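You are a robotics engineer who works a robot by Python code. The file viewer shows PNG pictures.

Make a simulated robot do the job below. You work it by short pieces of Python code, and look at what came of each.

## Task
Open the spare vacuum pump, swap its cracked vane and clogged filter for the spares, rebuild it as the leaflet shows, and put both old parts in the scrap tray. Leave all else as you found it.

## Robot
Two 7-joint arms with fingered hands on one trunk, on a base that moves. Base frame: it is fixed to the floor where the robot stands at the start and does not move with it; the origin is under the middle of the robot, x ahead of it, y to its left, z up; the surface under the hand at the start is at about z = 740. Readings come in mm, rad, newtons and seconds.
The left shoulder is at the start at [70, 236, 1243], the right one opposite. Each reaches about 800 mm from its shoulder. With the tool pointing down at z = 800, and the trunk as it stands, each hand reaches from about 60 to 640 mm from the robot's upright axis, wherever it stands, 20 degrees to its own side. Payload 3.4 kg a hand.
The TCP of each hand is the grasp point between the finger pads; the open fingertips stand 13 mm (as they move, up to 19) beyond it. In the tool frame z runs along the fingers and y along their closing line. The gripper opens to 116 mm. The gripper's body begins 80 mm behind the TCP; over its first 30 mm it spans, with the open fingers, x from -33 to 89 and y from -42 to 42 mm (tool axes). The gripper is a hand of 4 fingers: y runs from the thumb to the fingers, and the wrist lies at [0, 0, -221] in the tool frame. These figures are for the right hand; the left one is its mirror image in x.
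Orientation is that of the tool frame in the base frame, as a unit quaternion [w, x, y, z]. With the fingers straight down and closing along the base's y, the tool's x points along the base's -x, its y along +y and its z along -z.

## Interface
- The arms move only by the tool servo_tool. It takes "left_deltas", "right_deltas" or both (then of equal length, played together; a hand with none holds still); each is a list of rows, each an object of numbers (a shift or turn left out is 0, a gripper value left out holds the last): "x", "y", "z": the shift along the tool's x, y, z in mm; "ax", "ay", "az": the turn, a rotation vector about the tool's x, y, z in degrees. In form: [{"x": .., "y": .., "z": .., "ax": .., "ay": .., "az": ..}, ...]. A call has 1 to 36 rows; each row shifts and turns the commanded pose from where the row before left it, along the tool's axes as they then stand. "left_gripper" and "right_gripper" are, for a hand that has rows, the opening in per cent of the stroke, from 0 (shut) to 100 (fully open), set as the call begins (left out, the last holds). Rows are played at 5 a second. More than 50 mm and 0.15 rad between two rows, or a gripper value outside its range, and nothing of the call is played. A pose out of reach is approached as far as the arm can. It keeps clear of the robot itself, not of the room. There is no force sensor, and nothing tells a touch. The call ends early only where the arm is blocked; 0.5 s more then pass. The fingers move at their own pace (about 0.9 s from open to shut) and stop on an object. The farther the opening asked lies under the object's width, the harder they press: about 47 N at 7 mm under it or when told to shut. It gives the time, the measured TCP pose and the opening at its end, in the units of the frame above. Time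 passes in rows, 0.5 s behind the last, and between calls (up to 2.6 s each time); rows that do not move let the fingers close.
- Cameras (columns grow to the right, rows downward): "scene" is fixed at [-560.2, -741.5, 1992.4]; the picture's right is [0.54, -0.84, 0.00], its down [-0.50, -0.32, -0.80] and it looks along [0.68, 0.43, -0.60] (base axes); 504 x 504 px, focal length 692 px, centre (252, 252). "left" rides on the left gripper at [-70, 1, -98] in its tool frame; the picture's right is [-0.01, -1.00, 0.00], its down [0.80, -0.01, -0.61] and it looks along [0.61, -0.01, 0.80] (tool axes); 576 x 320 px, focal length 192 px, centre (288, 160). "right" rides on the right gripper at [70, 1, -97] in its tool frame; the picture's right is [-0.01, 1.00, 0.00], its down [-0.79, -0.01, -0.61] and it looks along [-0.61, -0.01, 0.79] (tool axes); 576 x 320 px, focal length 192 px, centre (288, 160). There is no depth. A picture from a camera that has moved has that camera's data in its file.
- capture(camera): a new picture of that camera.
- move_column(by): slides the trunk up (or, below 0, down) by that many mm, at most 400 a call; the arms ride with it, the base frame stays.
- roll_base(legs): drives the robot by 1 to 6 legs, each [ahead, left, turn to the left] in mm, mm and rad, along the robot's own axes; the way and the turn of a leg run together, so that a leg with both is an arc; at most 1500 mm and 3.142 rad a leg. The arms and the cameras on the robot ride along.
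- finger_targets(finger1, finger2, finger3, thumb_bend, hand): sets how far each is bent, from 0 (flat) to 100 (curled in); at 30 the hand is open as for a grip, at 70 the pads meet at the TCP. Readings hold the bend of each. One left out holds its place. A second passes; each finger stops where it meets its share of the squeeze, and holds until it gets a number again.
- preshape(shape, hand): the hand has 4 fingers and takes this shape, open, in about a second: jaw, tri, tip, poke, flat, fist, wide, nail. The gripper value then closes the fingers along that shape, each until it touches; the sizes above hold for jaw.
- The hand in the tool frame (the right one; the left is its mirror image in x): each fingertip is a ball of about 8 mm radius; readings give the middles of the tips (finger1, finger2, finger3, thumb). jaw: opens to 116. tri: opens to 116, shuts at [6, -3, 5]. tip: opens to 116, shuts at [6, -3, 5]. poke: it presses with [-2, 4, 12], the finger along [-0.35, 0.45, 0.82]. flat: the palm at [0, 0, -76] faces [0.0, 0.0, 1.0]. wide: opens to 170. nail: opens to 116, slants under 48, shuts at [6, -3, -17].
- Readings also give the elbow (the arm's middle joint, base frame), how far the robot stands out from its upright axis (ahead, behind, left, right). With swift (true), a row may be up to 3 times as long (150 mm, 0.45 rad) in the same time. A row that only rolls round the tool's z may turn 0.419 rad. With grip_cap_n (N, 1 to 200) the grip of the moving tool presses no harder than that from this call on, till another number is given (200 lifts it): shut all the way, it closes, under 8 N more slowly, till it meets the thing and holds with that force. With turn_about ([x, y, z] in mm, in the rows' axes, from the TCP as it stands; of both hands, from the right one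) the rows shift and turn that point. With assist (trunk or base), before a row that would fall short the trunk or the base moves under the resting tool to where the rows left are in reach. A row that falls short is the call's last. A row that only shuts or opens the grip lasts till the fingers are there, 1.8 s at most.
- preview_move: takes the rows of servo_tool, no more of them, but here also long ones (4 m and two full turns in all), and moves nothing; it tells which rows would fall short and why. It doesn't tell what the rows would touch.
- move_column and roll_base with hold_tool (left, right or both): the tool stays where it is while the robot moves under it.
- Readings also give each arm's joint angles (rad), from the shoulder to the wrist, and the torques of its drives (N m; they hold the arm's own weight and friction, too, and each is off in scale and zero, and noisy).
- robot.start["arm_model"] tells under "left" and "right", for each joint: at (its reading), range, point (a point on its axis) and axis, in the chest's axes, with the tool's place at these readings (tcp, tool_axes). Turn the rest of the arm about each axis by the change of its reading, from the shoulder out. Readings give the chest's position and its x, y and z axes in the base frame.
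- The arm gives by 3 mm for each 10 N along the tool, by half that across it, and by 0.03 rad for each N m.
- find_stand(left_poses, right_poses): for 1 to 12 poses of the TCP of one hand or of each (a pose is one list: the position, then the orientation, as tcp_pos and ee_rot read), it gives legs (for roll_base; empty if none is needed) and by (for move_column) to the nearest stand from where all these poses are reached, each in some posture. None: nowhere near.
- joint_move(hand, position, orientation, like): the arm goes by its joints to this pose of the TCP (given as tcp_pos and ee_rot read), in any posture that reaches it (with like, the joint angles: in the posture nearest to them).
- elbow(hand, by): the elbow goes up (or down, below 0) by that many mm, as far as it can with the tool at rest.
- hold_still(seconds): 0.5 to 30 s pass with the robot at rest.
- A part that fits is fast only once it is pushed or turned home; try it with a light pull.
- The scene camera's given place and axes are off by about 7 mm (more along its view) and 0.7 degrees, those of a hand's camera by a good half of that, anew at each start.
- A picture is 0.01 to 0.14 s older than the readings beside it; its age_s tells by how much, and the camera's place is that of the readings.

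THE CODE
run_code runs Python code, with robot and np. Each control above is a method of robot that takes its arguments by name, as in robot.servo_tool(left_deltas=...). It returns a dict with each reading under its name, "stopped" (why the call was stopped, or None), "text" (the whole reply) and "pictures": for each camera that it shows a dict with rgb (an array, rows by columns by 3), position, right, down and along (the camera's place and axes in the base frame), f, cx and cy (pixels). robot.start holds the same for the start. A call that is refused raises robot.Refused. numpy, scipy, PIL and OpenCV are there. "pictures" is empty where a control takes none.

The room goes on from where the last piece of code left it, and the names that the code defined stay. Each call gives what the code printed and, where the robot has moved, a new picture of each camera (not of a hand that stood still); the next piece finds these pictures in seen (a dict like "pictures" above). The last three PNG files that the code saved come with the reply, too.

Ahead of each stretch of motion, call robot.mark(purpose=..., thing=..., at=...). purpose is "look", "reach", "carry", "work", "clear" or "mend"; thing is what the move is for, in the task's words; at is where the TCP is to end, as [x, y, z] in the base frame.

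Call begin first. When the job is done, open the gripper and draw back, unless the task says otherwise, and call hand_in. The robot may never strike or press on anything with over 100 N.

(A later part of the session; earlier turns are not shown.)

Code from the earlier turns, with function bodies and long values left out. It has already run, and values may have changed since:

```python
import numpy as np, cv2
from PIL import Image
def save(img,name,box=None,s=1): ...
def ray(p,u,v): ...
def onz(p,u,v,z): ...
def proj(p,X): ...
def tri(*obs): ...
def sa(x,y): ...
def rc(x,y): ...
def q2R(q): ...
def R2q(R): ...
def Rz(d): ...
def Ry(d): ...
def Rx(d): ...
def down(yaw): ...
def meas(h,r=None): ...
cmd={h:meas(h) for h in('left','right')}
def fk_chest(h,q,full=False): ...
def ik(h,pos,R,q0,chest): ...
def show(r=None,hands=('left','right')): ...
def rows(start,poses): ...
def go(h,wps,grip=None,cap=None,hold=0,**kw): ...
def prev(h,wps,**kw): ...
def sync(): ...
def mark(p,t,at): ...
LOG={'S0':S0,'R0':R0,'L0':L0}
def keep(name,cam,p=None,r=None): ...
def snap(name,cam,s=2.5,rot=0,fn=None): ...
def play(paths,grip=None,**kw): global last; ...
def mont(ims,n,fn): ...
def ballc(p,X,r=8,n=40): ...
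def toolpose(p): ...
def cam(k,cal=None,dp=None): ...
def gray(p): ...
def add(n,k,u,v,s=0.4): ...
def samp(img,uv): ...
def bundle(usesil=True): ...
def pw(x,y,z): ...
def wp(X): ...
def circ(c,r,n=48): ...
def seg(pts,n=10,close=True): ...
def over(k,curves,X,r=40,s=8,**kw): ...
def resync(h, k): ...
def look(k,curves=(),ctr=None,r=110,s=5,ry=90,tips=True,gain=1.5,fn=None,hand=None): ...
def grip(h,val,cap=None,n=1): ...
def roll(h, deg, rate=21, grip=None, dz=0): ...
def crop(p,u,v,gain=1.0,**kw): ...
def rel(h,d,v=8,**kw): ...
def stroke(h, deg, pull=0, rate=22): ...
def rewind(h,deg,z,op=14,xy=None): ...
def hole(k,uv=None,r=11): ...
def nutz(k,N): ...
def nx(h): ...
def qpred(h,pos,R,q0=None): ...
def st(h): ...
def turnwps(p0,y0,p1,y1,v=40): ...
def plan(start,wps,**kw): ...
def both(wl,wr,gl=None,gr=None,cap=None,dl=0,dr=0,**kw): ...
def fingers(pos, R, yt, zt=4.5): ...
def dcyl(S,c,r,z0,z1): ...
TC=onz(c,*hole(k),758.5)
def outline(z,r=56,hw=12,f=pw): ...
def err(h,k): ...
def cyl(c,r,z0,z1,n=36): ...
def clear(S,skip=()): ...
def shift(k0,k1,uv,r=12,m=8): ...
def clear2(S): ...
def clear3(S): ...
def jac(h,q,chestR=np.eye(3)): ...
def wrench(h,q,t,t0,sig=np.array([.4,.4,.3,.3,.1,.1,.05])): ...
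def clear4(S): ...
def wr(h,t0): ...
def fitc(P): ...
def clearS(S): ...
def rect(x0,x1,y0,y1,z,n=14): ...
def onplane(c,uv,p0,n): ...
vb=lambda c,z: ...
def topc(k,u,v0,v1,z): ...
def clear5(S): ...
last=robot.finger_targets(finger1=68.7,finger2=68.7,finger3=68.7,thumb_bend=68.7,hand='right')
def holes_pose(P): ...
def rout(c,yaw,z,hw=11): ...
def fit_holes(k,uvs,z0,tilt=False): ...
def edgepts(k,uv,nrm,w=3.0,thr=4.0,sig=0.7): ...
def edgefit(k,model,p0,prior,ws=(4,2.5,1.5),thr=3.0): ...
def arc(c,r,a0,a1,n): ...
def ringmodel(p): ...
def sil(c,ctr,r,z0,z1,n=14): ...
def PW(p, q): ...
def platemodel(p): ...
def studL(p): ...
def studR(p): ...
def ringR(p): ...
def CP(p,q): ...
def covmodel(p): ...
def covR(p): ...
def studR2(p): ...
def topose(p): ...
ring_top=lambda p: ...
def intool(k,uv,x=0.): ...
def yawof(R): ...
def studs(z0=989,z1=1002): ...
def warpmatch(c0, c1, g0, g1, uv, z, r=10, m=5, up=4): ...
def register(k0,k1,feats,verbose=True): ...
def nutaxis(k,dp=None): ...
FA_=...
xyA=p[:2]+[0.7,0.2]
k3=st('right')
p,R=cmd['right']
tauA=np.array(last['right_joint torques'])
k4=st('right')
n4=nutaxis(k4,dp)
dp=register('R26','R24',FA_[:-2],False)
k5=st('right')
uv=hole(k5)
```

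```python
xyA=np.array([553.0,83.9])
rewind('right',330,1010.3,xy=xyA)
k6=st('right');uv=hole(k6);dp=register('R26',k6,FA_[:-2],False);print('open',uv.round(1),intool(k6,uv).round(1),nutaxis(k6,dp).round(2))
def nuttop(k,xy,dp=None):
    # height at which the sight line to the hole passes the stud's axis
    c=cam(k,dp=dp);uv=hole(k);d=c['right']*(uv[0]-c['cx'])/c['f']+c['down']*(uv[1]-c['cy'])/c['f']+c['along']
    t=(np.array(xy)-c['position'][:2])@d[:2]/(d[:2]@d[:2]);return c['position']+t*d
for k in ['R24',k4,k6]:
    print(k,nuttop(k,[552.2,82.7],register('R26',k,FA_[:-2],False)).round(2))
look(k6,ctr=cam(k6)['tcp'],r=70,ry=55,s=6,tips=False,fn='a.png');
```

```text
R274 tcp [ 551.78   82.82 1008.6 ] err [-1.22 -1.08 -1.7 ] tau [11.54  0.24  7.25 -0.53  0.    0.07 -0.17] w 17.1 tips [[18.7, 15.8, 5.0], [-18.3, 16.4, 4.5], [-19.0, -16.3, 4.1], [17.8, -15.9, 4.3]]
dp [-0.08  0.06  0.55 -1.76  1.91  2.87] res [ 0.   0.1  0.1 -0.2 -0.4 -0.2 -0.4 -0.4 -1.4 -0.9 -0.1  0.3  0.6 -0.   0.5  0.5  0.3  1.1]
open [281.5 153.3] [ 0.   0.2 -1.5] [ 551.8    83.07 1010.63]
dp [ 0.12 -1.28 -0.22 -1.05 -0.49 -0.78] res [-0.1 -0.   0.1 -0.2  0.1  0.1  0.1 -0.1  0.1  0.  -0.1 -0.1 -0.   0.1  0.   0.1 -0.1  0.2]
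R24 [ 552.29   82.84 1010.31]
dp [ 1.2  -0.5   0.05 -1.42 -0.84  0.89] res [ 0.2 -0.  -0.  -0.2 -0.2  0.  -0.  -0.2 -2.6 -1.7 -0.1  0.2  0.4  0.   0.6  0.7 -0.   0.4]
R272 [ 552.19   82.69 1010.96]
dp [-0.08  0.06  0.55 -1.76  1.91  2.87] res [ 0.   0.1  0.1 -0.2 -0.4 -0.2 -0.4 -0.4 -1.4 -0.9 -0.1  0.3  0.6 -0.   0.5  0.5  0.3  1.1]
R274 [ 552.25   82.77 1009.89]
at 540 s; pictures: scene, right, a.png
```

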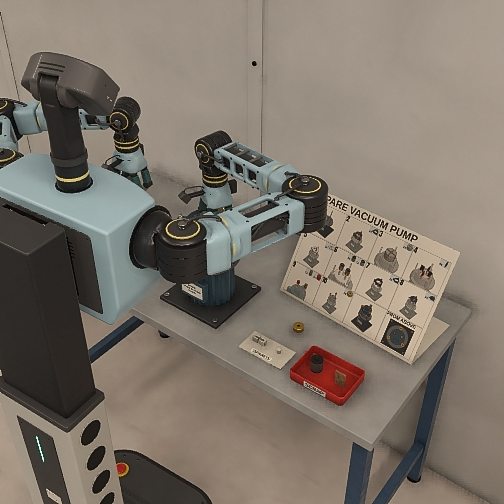

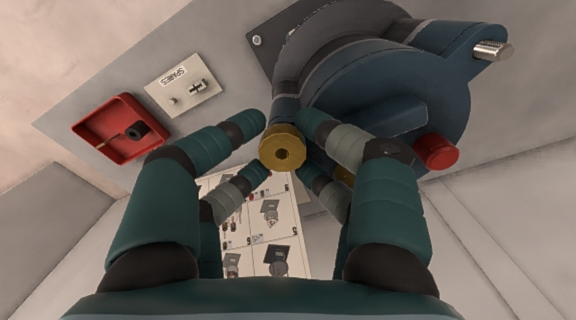

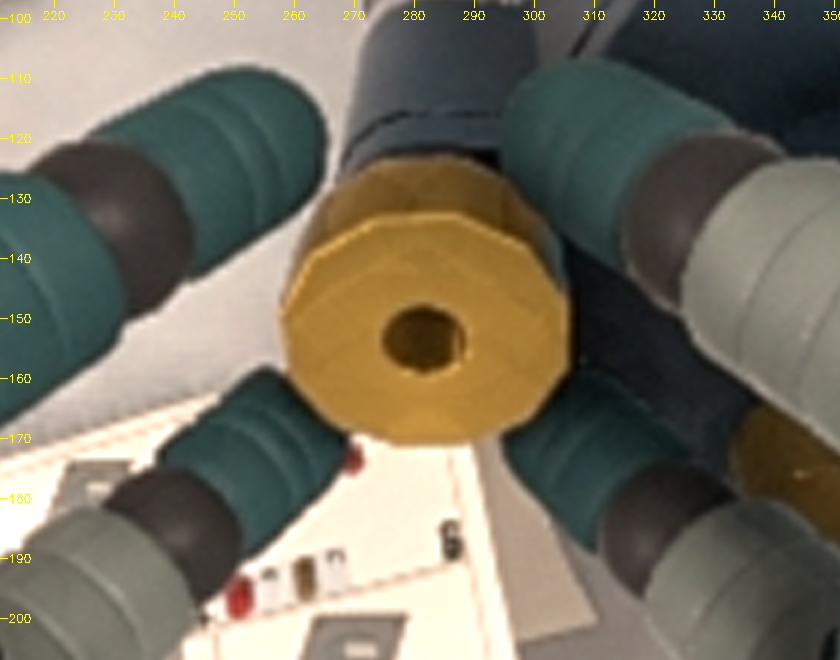

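```python
import io,contextlib
def quiet(f,*a,**k):
    with contextlib.redirect_stdout(io.StringIO()): return f(*a,**k)
ks=[]
for j in (2,3,4):
    grip('right',0,cap=8)
    stroke('right',-330,pull=-0.4)
    print(j,'twist',last['right_joint torques'][-1],'w',last['right_grip_width'])
    rewind('right',330,1010.6-0.92*(j-1),xy=xyA)
    k=quiet(st,'right');ks.append(k);print(k,nuttop(k,[552.2,82.7],quiet(register,'R26',k,FA_[:-2],False)).round(2),intool(k,hole(k)).round(1))
mont([look(k,ctr=cam(k)['tcp'],r=50,ry=55,s=6,tips=False) for k in ks],3,'a.png')
```

```text
2 twist -0.11 w 2.1
R275 [ 552.52   83.18 1009.26] [ 0.   0.6 -2. ]
3 twist -0.18 w 0.0
R276 [ 552.5    83.15 1007.92] [0.  0.5 0.1]
4 twist -0.07 w 2.4
R277 [ 552.58   83.28 1006.64] [ 0.   0.4 -0.3]
at 570 s; pictures: scene, right, a.png
```

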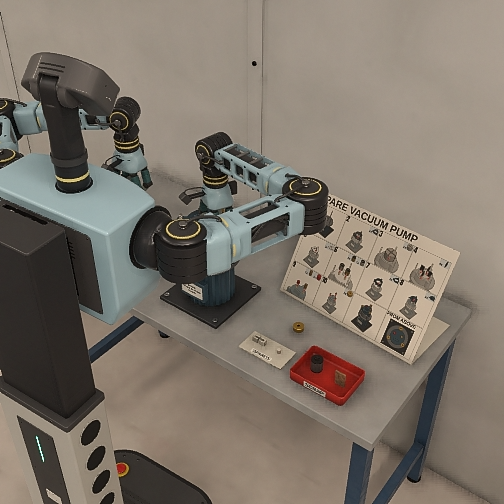

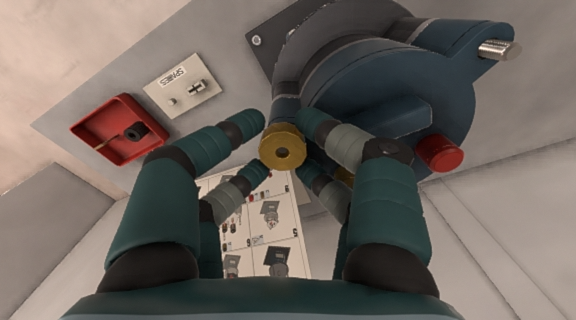

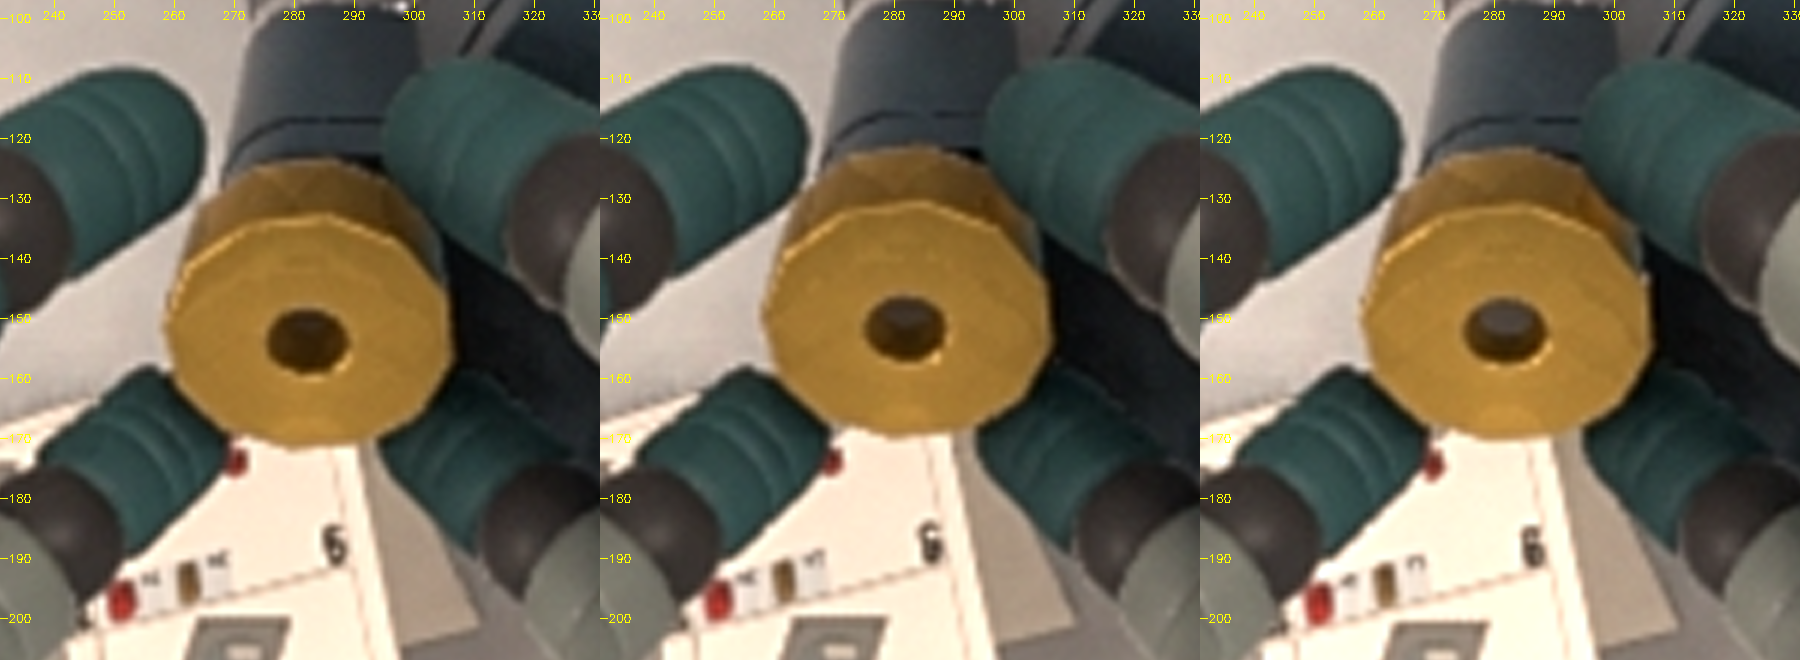

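```python
def corner(k):
    # phase (deg, mod 30) of the nut's corners in the tool frame, from its top outline
    c=cam(k);t=intool(k,hole(k));im=c['rgb'].astype(float);g=np.float32(im[...,0]-im[...,2])
    an=np.radians(np.arange(0,360,2.));rr=np.arange(11,17,.1)
    P=c['tcp']+(np.stack([np.outer(np.cos(an),rr),np.outer(np.sin(an),rr),np.zeros((len(an),len(rr)))],-1)+t)@c['R'].T
    U=proj(c,P.reshape(-1,3)).reshape(len(an),len(rr),2).astype(np.float32)
    return cv2.remap(g,U[...,0],U[...,1],cv2.INTER_CUBIC)
grip('right',0,cap=10)
ka=quiet(st,'right');tw=[last['right_joint torques'][-1]]
stroke('right',-190,pull=-0.3,rate=20)
kb=st('right');print(tw,last['right_joint torques'][-1],round(yawof(cam(kb)['R']),1),round(yawof(cmd['right'][1]),1))
mont([look(k,ctr=cam(k)['tcp'],r=50,ry=45,s=8,tips=False) for k in (ka,kb)],2,'a.png')
```

```text
R279 tcp [ 551.19   81.88 1005.62] err [-1.81 -2.02 -1.92] tau [12.88  0.4   7.74 -0.66 -0.25 -0.02 -0.05] w 0.0 tips [[18.6, 3.1, 2.1], [-18.8, 3.6, 3.4], [-19.1, -4.5, 3.7], [19.4, -2.4, 2.2]]
[-0.15] -0.05 140.3 140.0
at 574 s; pictures: scene, right, a.png
```

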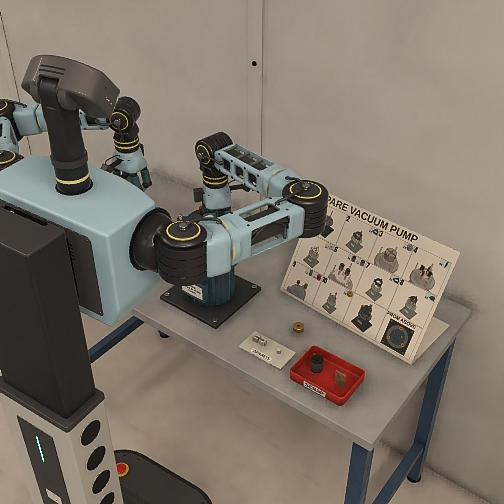

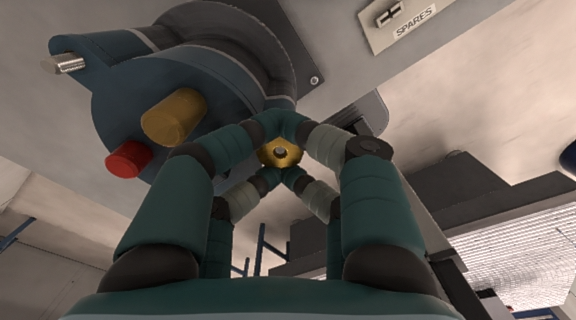

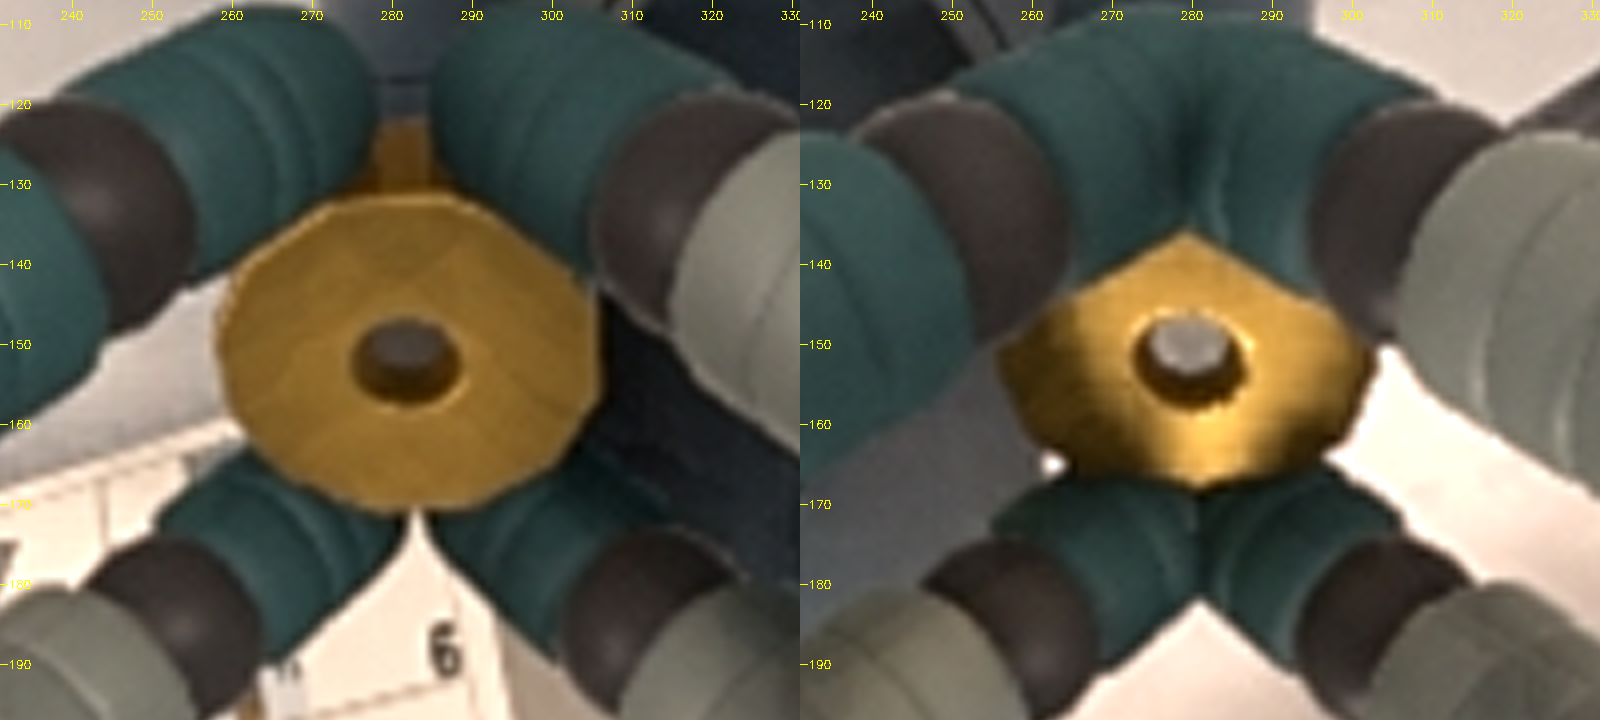

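```python
stroke('right',-45,rate=15)
kc=st('right');print(last['right_joint torques'][-1],round(yawof(cam(kc)['R']),1),round(yawof(cmd['right'][1]),1))
mont([look(k,ctr=cam(k)['tcp'],r=40,ry=35,s=8,tips=False) for k in (kb,kc,'R7','R8','R9','R10')],3,'a.png')
```

```text
R280 tcp [ 551.45   83.34 1006.26] err [-1.55 -0.56 -1.28] tau [12.82  0.78  7.86 -0.61 -0.31  0.04  0.  ] w 0.0 tips [[19.6, 1.4, 1.9], [-18.8, 3.6, 3.4], [-18.8, -2.3, 3.3], [20.3, -2.6, 2.8]]
0.0 95.4 95.0
at 576 s; pictures: scene, right, a.png
```

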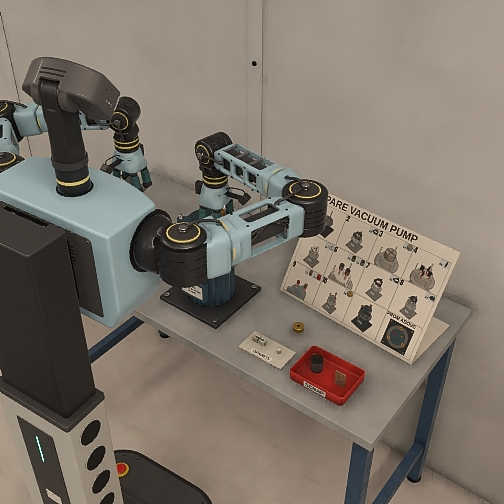

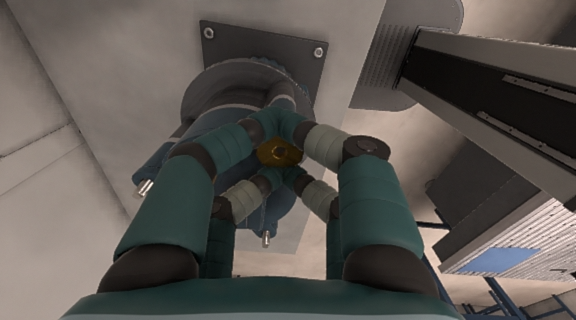

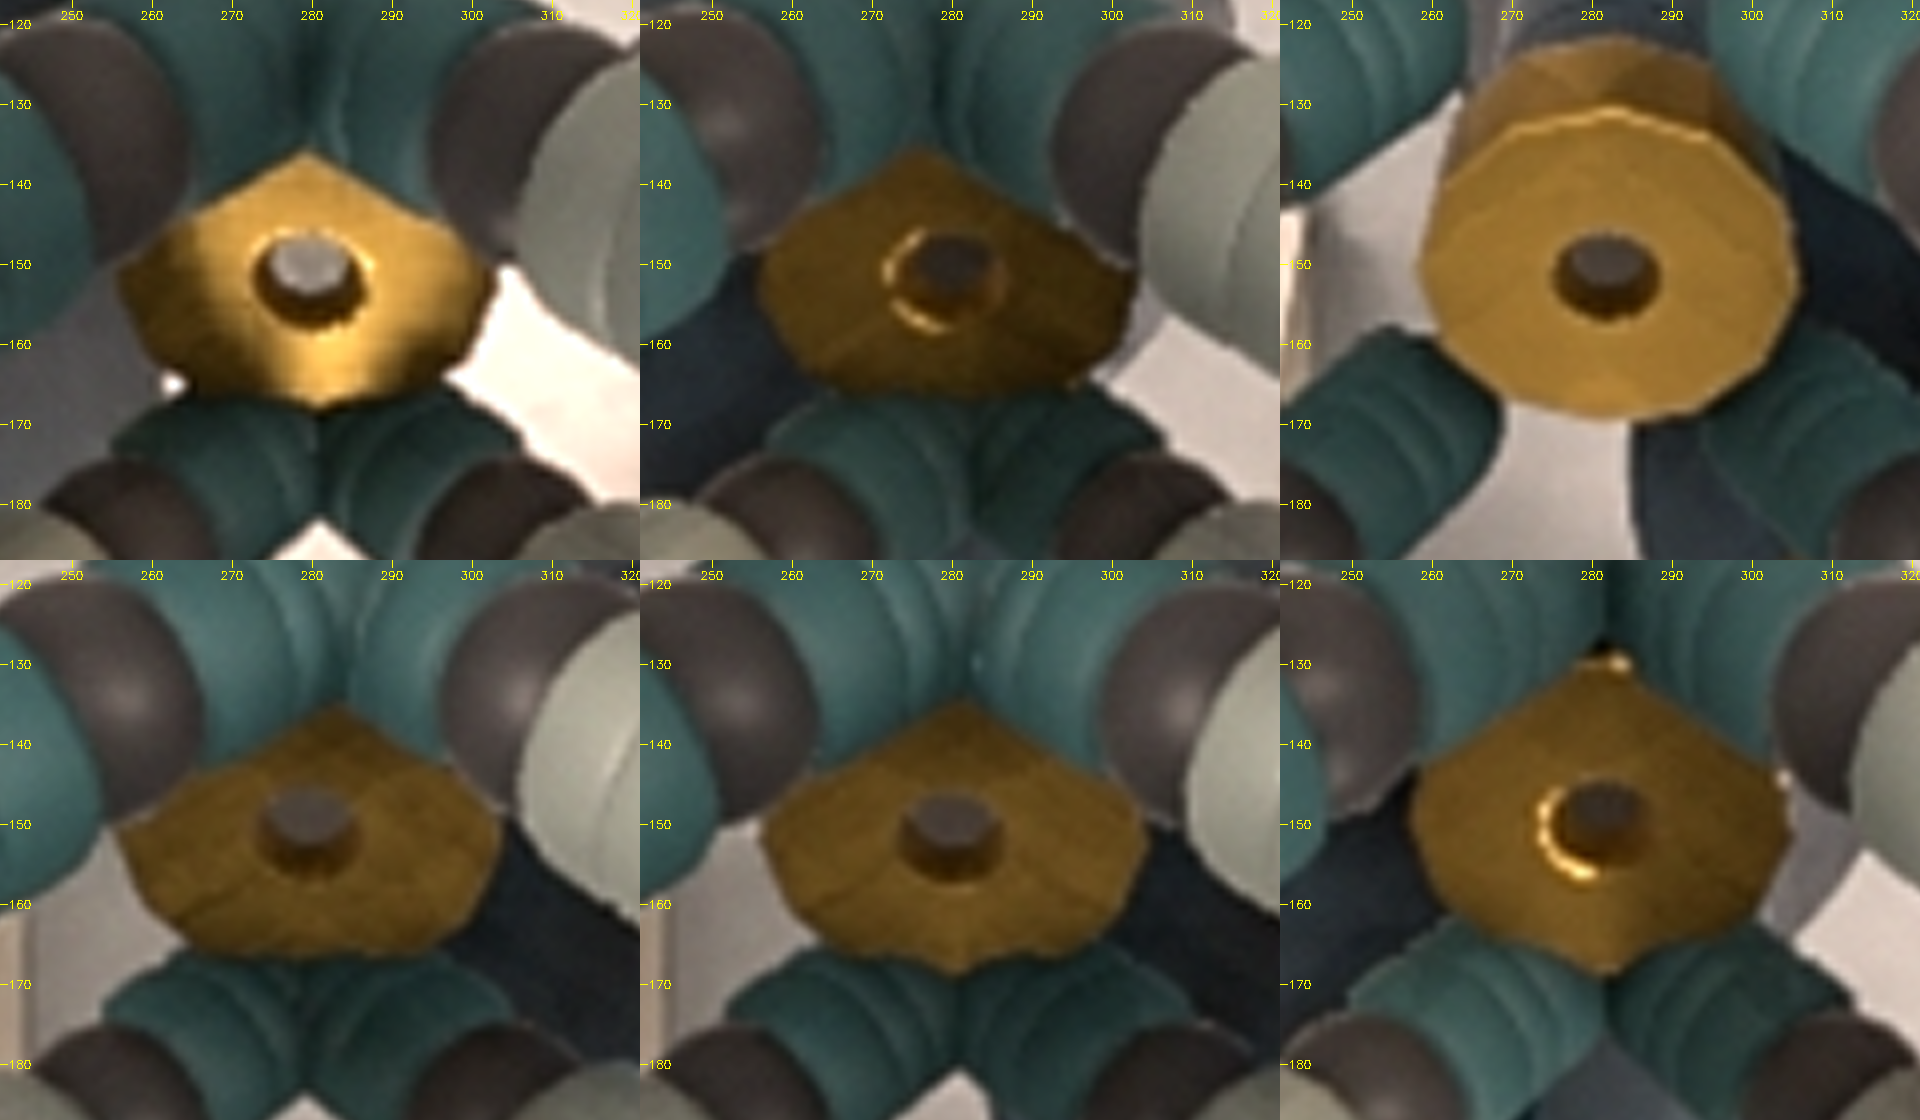

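```python
stroke('right',-17,rate=9)
kd=st('right');print(last['right_joint torques'][-1],round(yawof(cam(kd)['R']),1),round(yawof(cmd['right'][1]),1))
mont([look(k,ctr=cam(k)['tcp'],r=40,ry=35,s=8,tips=False,gain=2.2) for k in (kb,kc,kd)],3,'a.png')
```

```text
R281 tcp [ 551.68   83.32 1004.61] err [-1.32 -0.58 -2.93] tau [13.29  1.42  7.9  -1.22 -0.33  0.5   0.17] w 0.0 tips [[19.1, -0.2, 1.3], [-19.1, 7.1, 5.1], [-19.6, 0.1, 1.5], [20.3, -5.8, 4.0]]
0.17 78.6 78.0
at 577 s; pictures: scene, right, a.png
```

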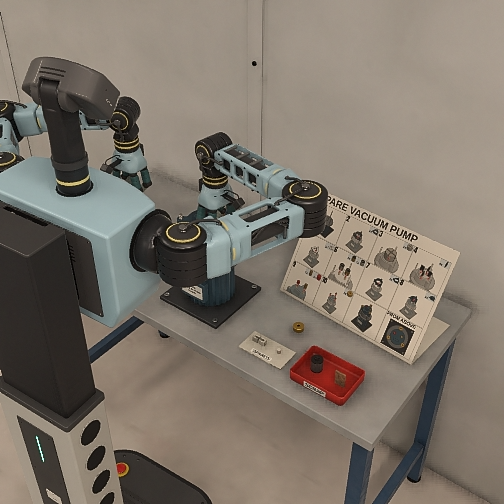

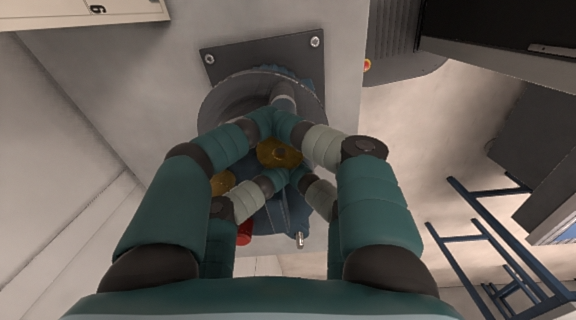

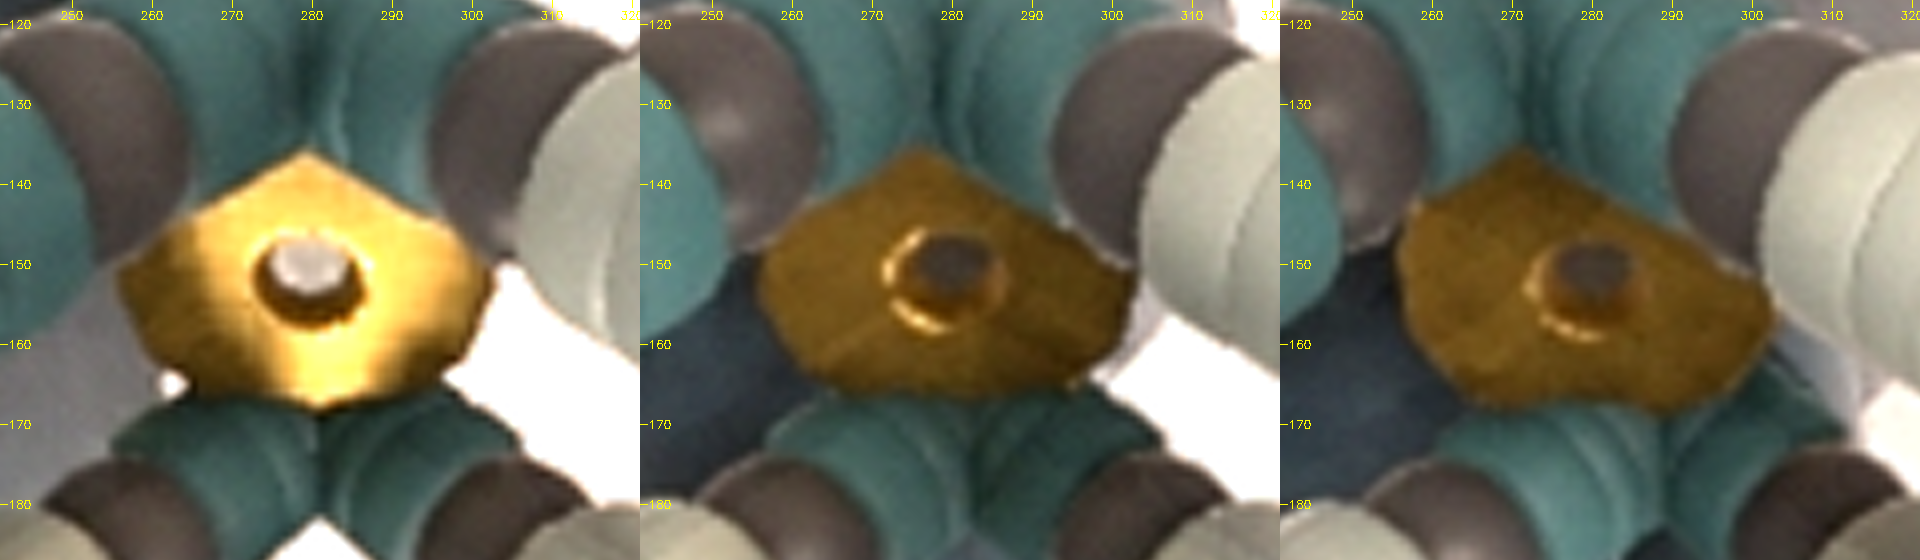

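```python
stroke('right',-10,rate=5)
ke=st('right');print(last['right_joint torques'][-1],round(yawof(cam(ke)['R']),1),round(yawof(cmd['right'][1]),1))
mont([look(k,ctr=cam(k)['tcp'],r=40,ry=35,s=8,tips=False,gain=2.2) for k in (kc,kd,ke)],3,'a.png')
```

```text
R282 tcp [ 551.64   83.85 1004.2 ] err [-1.36 -0.05 -3.34] tau [13.43  1.6   8.1  -1.14 -0.17  0.7   0.25] w 0.0 tips [[19.1, -0.2, 1.3], [-19.1, 7.1, 5.1], [-19.6, 1.2, 2.6], [20.3, -5.8, 4.0]]
0.25 68.8 68.0
at 578 s; pictures: scene, right, a.png
```

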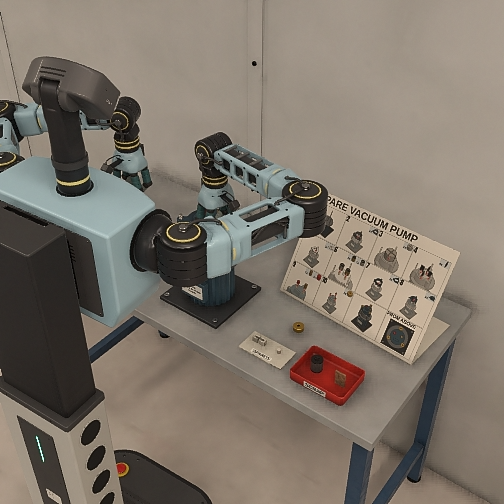

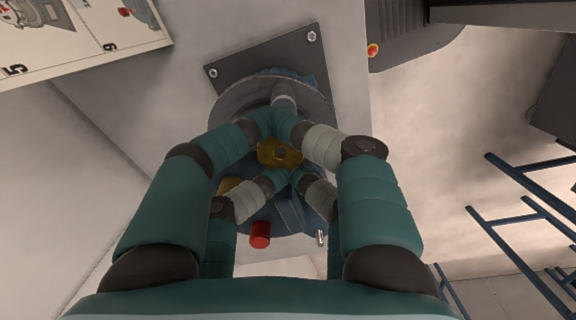

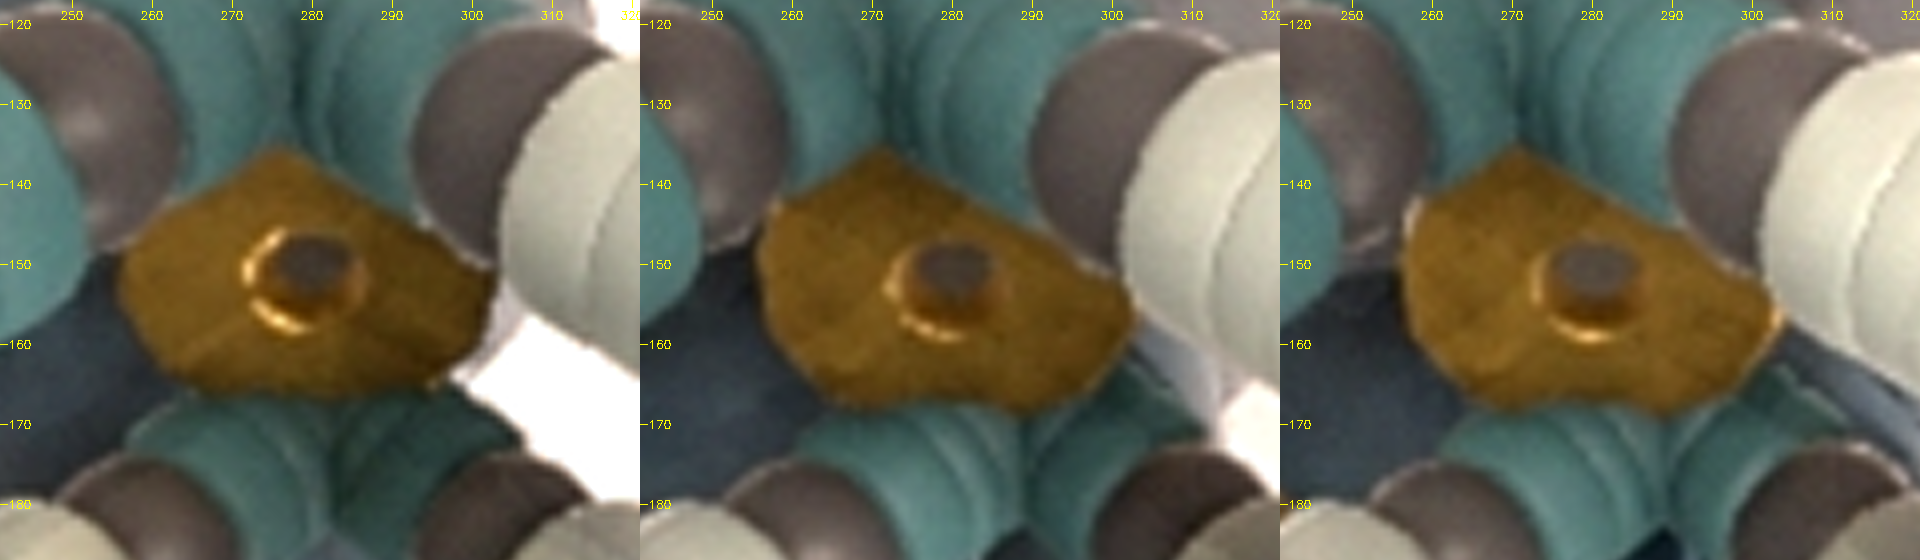

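```python
print(LOG['R10'].keys())
stroke('right',-16,rate=5)
kf=st('right');print(last['right_joint torques'][-1],round(yawof(cam(kf)['R']),1),round(yawof(cmd['right'][1]),1))
mont([look(k,ctr=cam(k)['tcp'],r=40,ry=35,s=8,tips=False,gain=2.2) for k in (kd,ke,kf)],3,'a.png')
```

```text
dict_keys(['position', 'right', 'down', 'along', 'f', 'cx', 'cy', 'age_s', 'rgb', 'tcp', 'R', 'hand', 'tips', '_tp', 'dp'])
R283 tcp [ 551.52   83.49 1004.35] err [-1.48 -0.41 -3.19] tau [13.25  2.43  8.85 -0.97 -0.06  0.41  0.48] w 0.0 tips [[19.1, -0.2, 1.3], [-19.1, 7.1, 5.1], [-19.6, 1.2, 2.6], [20.3, -5.8, 4.0]]
0.48 53.2 52.0
at 579 s; pictures: scene, right, a.png
```

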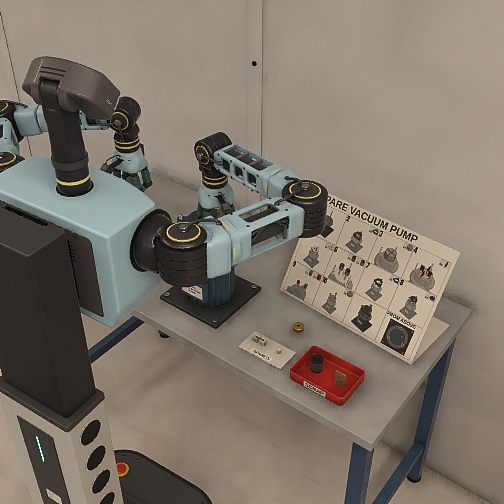

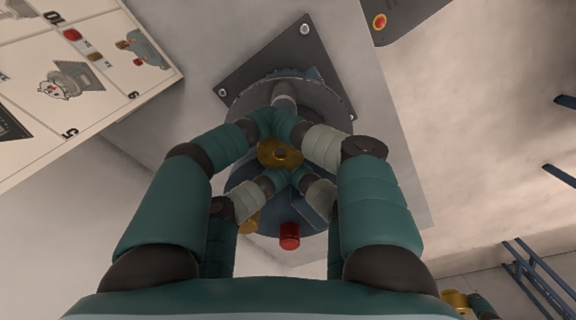

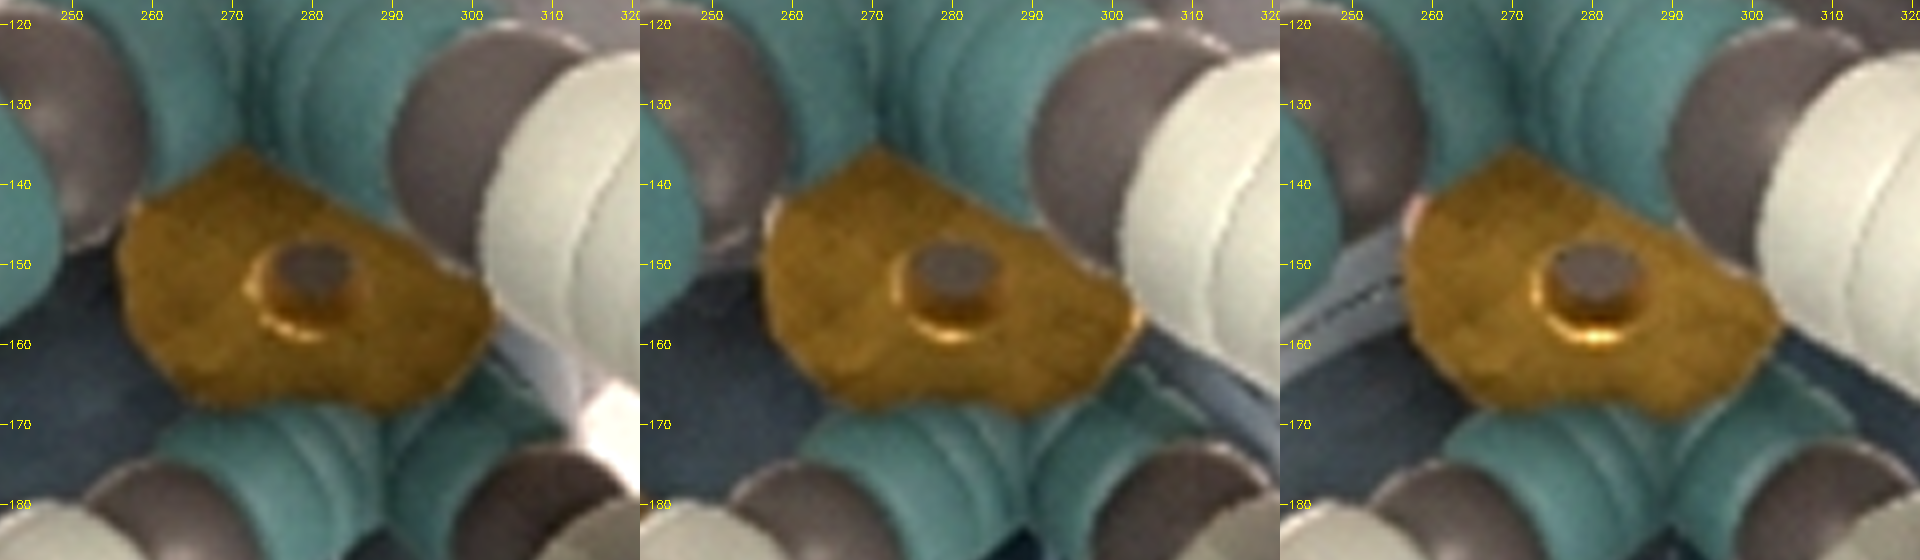

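```python
p,R=cmd['right']
mark('clear','thumb nut',[p[0],p[1],1040])
P=[(p,R)]*3+plan((p,R),[(p+[0,0,14],R,8),(np.array([p[0]+1,p[1]-2,1040]),R,18)],vend=12,v0=6)
play({'right':P},{'right':20})
k=st('right')
sc=robot.capture(camera='scene')['pictures']['scene']
def ray(c,u,v): return np.array(c['position']),np.array(c['right'])*(u-c['cx'])/c['f']+np.array(c['down'])*(v-c['cy'])/c['f']+np.array(c['along'])
o,d=ray(sc,411,364);B=o+d*(741-o[2])/d[2];n=np.array([0.148,0.989,0]);o,d=ray(sc,460,251);T=o+d*((B-o)@n)/(d@n);print(B.round(0),T.round(0),np.degrees(np.arctan2(np.linalg.norm((T-B)[:2]),(T-B)[2])).round(1))
look(k,ctr=[552,84,1005],r=70,ry=55,s=6,tips=False,fn='a.png');
```

```text
R284 tcp [ 551.62   81.49 1039.22] err [-2.38 -0.41 -0.78] tau [12.33  0.79  7.43 -0.75  0.04  0.1  -0.19] w 23.7 tips [[18.6, 20.5, 5.3], [-19.3, 20.4, 5.4], [-18.9, -19.4, 5.0], [18.2, -20.5, 3.9]]
[ 680. -417.  741.] [ 836. -440. 1003.] 31.0
at 581 s; pictures: scene, right, a.png
```

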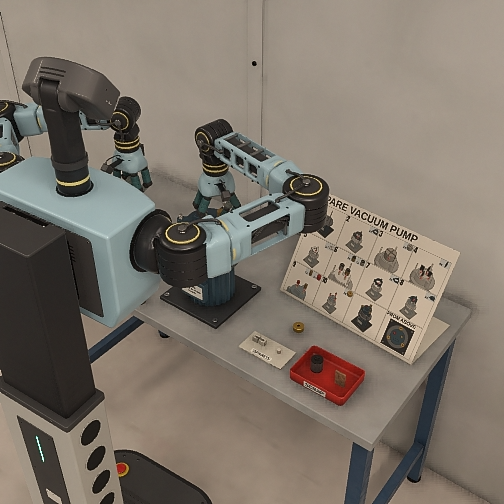

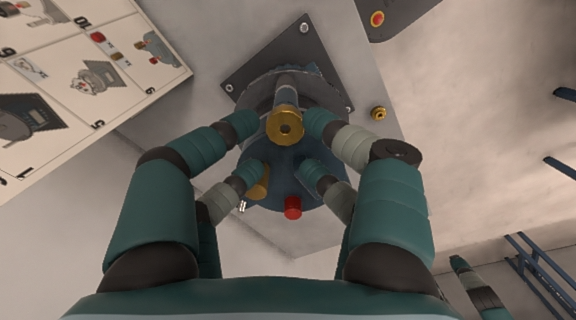

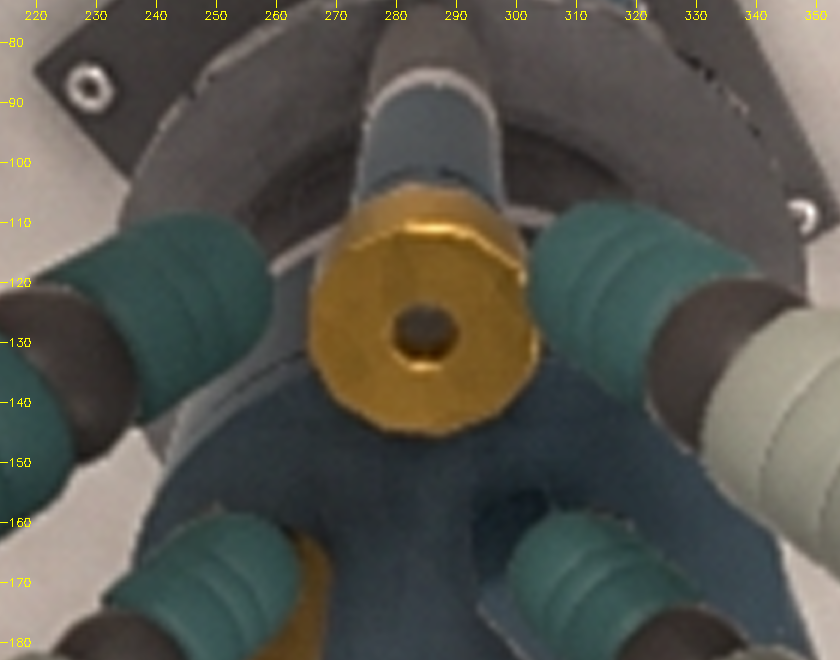

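```python
kl=st('left')
print(last['text'])
c=cam(kl);Image.fromarray(c['rgb']).resize((1728,960),Image.BICUBIC).save('l.png')
print(onz(cam(k),378,113,750))
look(k,ctr=onz(cam(k),378,113,750),r=40,ry=35,s=10,tips=False,fn='a.png');
```

```text
L285 tcp [ 514.57  314.32 1044.62] err [-0.43  2.32 -0.38] tau [ 9.89 -0.28  8.08 -0.46  0.05  0.07  0.02] w 0.0 tips [[-18.2, 4.8, 2.4], [19.0, 2.1, 2.3], [18.7, -7.7, 4.6], [-18.6, -2.9, 3.0]]
time: 581.5
left_tcp_pos: [515.9, 314.5, 1044.2]
left_ee_rot: [0.0, 1.0, -0.002, 0.0]
left_grip_width: 0.0
left_shape: jaw
left_bend: [72.0, 73.0, 71.0, 71.0]
left_fingertips: [[-18.2, 4.8, 2.4], [19.0, 2.1, 2.3], [18.7, -7.7, 4.6], [-18.6, -2.9, 3.0]]
left_joint angles: [1.518, 0.991, -1.401, 2.159, -1.527, 1.689, 2.733]
left_joint torques: [9.89, -0.28, 8.08, -0.46, 0.05, 0.07, 0.02]
left_elbow: [367.0, 580.3, 1230.6]
right_tcp_pos: [552.8, 81.8, 1039.2]
right_ee_rot: [0.002, -0.44, 0.898, 0.0]
right_grip_width: 23.7
right_shape: jaw
right_bend: [62.0, 62.0, 61.0, 61.0]
right_fingertips: [[18.6, 20.5, 5.3], [-19.3, 20.4, 5.4], [-18.9, -19.4, 5.0], [18.2, -20.5, 3.9]]
right_joint angles: [1.592, 0.483, -1.51, 1.815, -1.541, 1.635, 1.997]
right_joint torques: [12.33, 0.79, 7.43, -0.75, 0.04, 0.1, -0.19]
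right_elbow: [450.9, -207.5, 1243.1]
right joints allow a turn about the tool's z of: [1.047, -4.887]
trunk travel left (down, up): [-741.0, 199.0]
robot x, y, heading: [128.6, 126.6, 0.005]
stands out: [491.0, 263.0, 515.0, 395.0]
chest position: [127.9, 129.8, 1233.8]
chest axes: [[1.0, 0.0026, -0.0027], [-0.0026, 1.0, -0.0006], [0.0027, 0.0006, 1.0]]
[462.72 284.6  750.  ]
at 581 s; pictures: l.png, a.png
```

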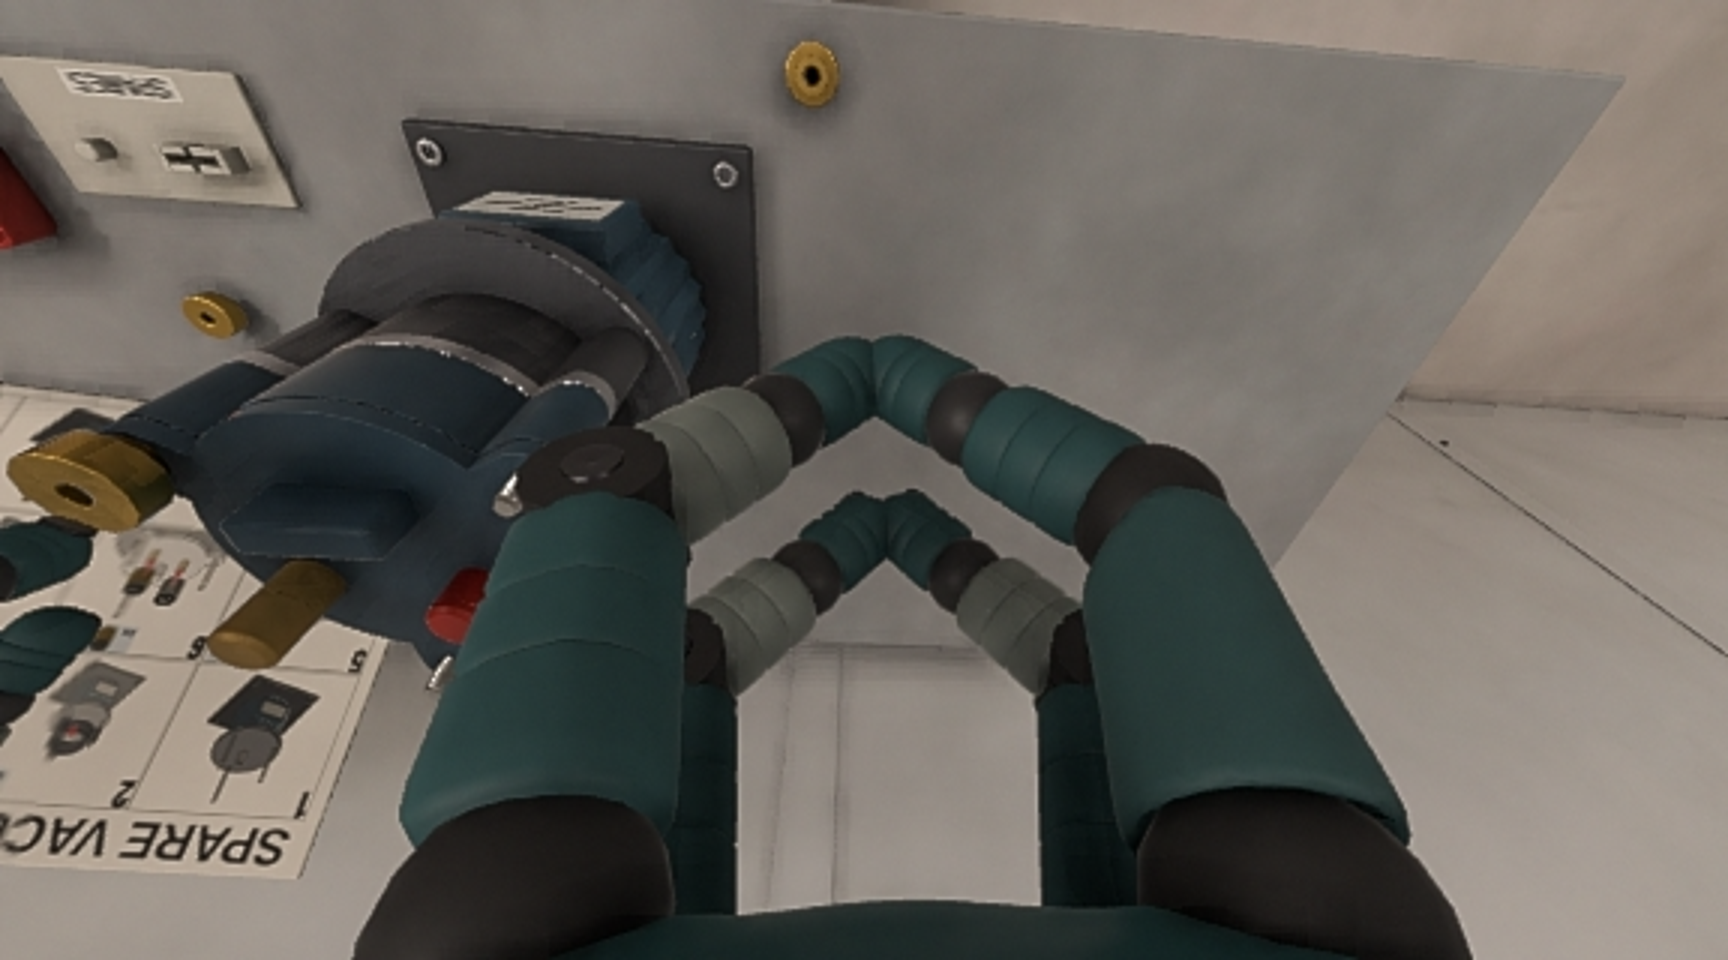

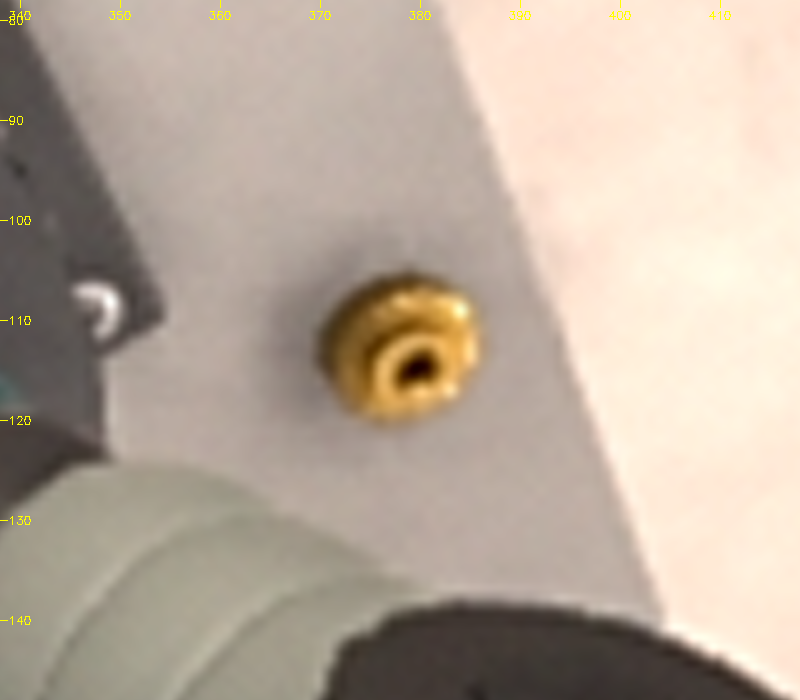

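```python
kdropL,kdropR=kl,k
WR=[(np.array([566,40,1048.]),down(66),30),(np.array([592,-60,1040.]),down(100),40),(np.array([600,-126,930.]),down(140),40),(np.array([600.2,-132,830.]),down(172),30),(np.array([600.2,-132,784.]),down(180),20)]
prev('right',WR)
mark('reach','thumb nut',WR[-1][0])
go('right',WR)
kR=st('right')
uv=hole(kR,proj(cam(kR),[TC[0],TC[1],758.8]),r=9);P=onz(cam(kR),*uv,758.3);dC=P-cam(kR)['tcp'];print(uv.round(1),P.round(1),dC.round(1))
look(kR,curves=[circ(P,14.3),circ(P,4.1)],ctr=P,r=70,ry=55,s=6,tips=False,fn='a.png');
```

```text
every row is in reach
right fingertips at the last pose, as now bent (base frame): [[619.0, -153.0, 777.0], [581.0, -153.0, 778.0], [580.0, -113.0, 777.0], [617.0, -113.0, 778.0]]
R286 tcp [ 597.65 -134.38  782.47] err [-2.55 -2.38 -1.53] tau [10.87  2.6   6.18  0.85 -0.05 -0.07 -0.13] w 23.7 tips [[18.6, 20.5, 5.3], [-19.3, 20.4, 5.4], [-18.9, -19.4, 5.0], [18.2, -20.5, 3.9]]
[279.5 130.7] [ 598.9 -132.7  758.3] [  1.3   1.7 -24.2]
at 586 s; pictures: scene, right, a.png
```

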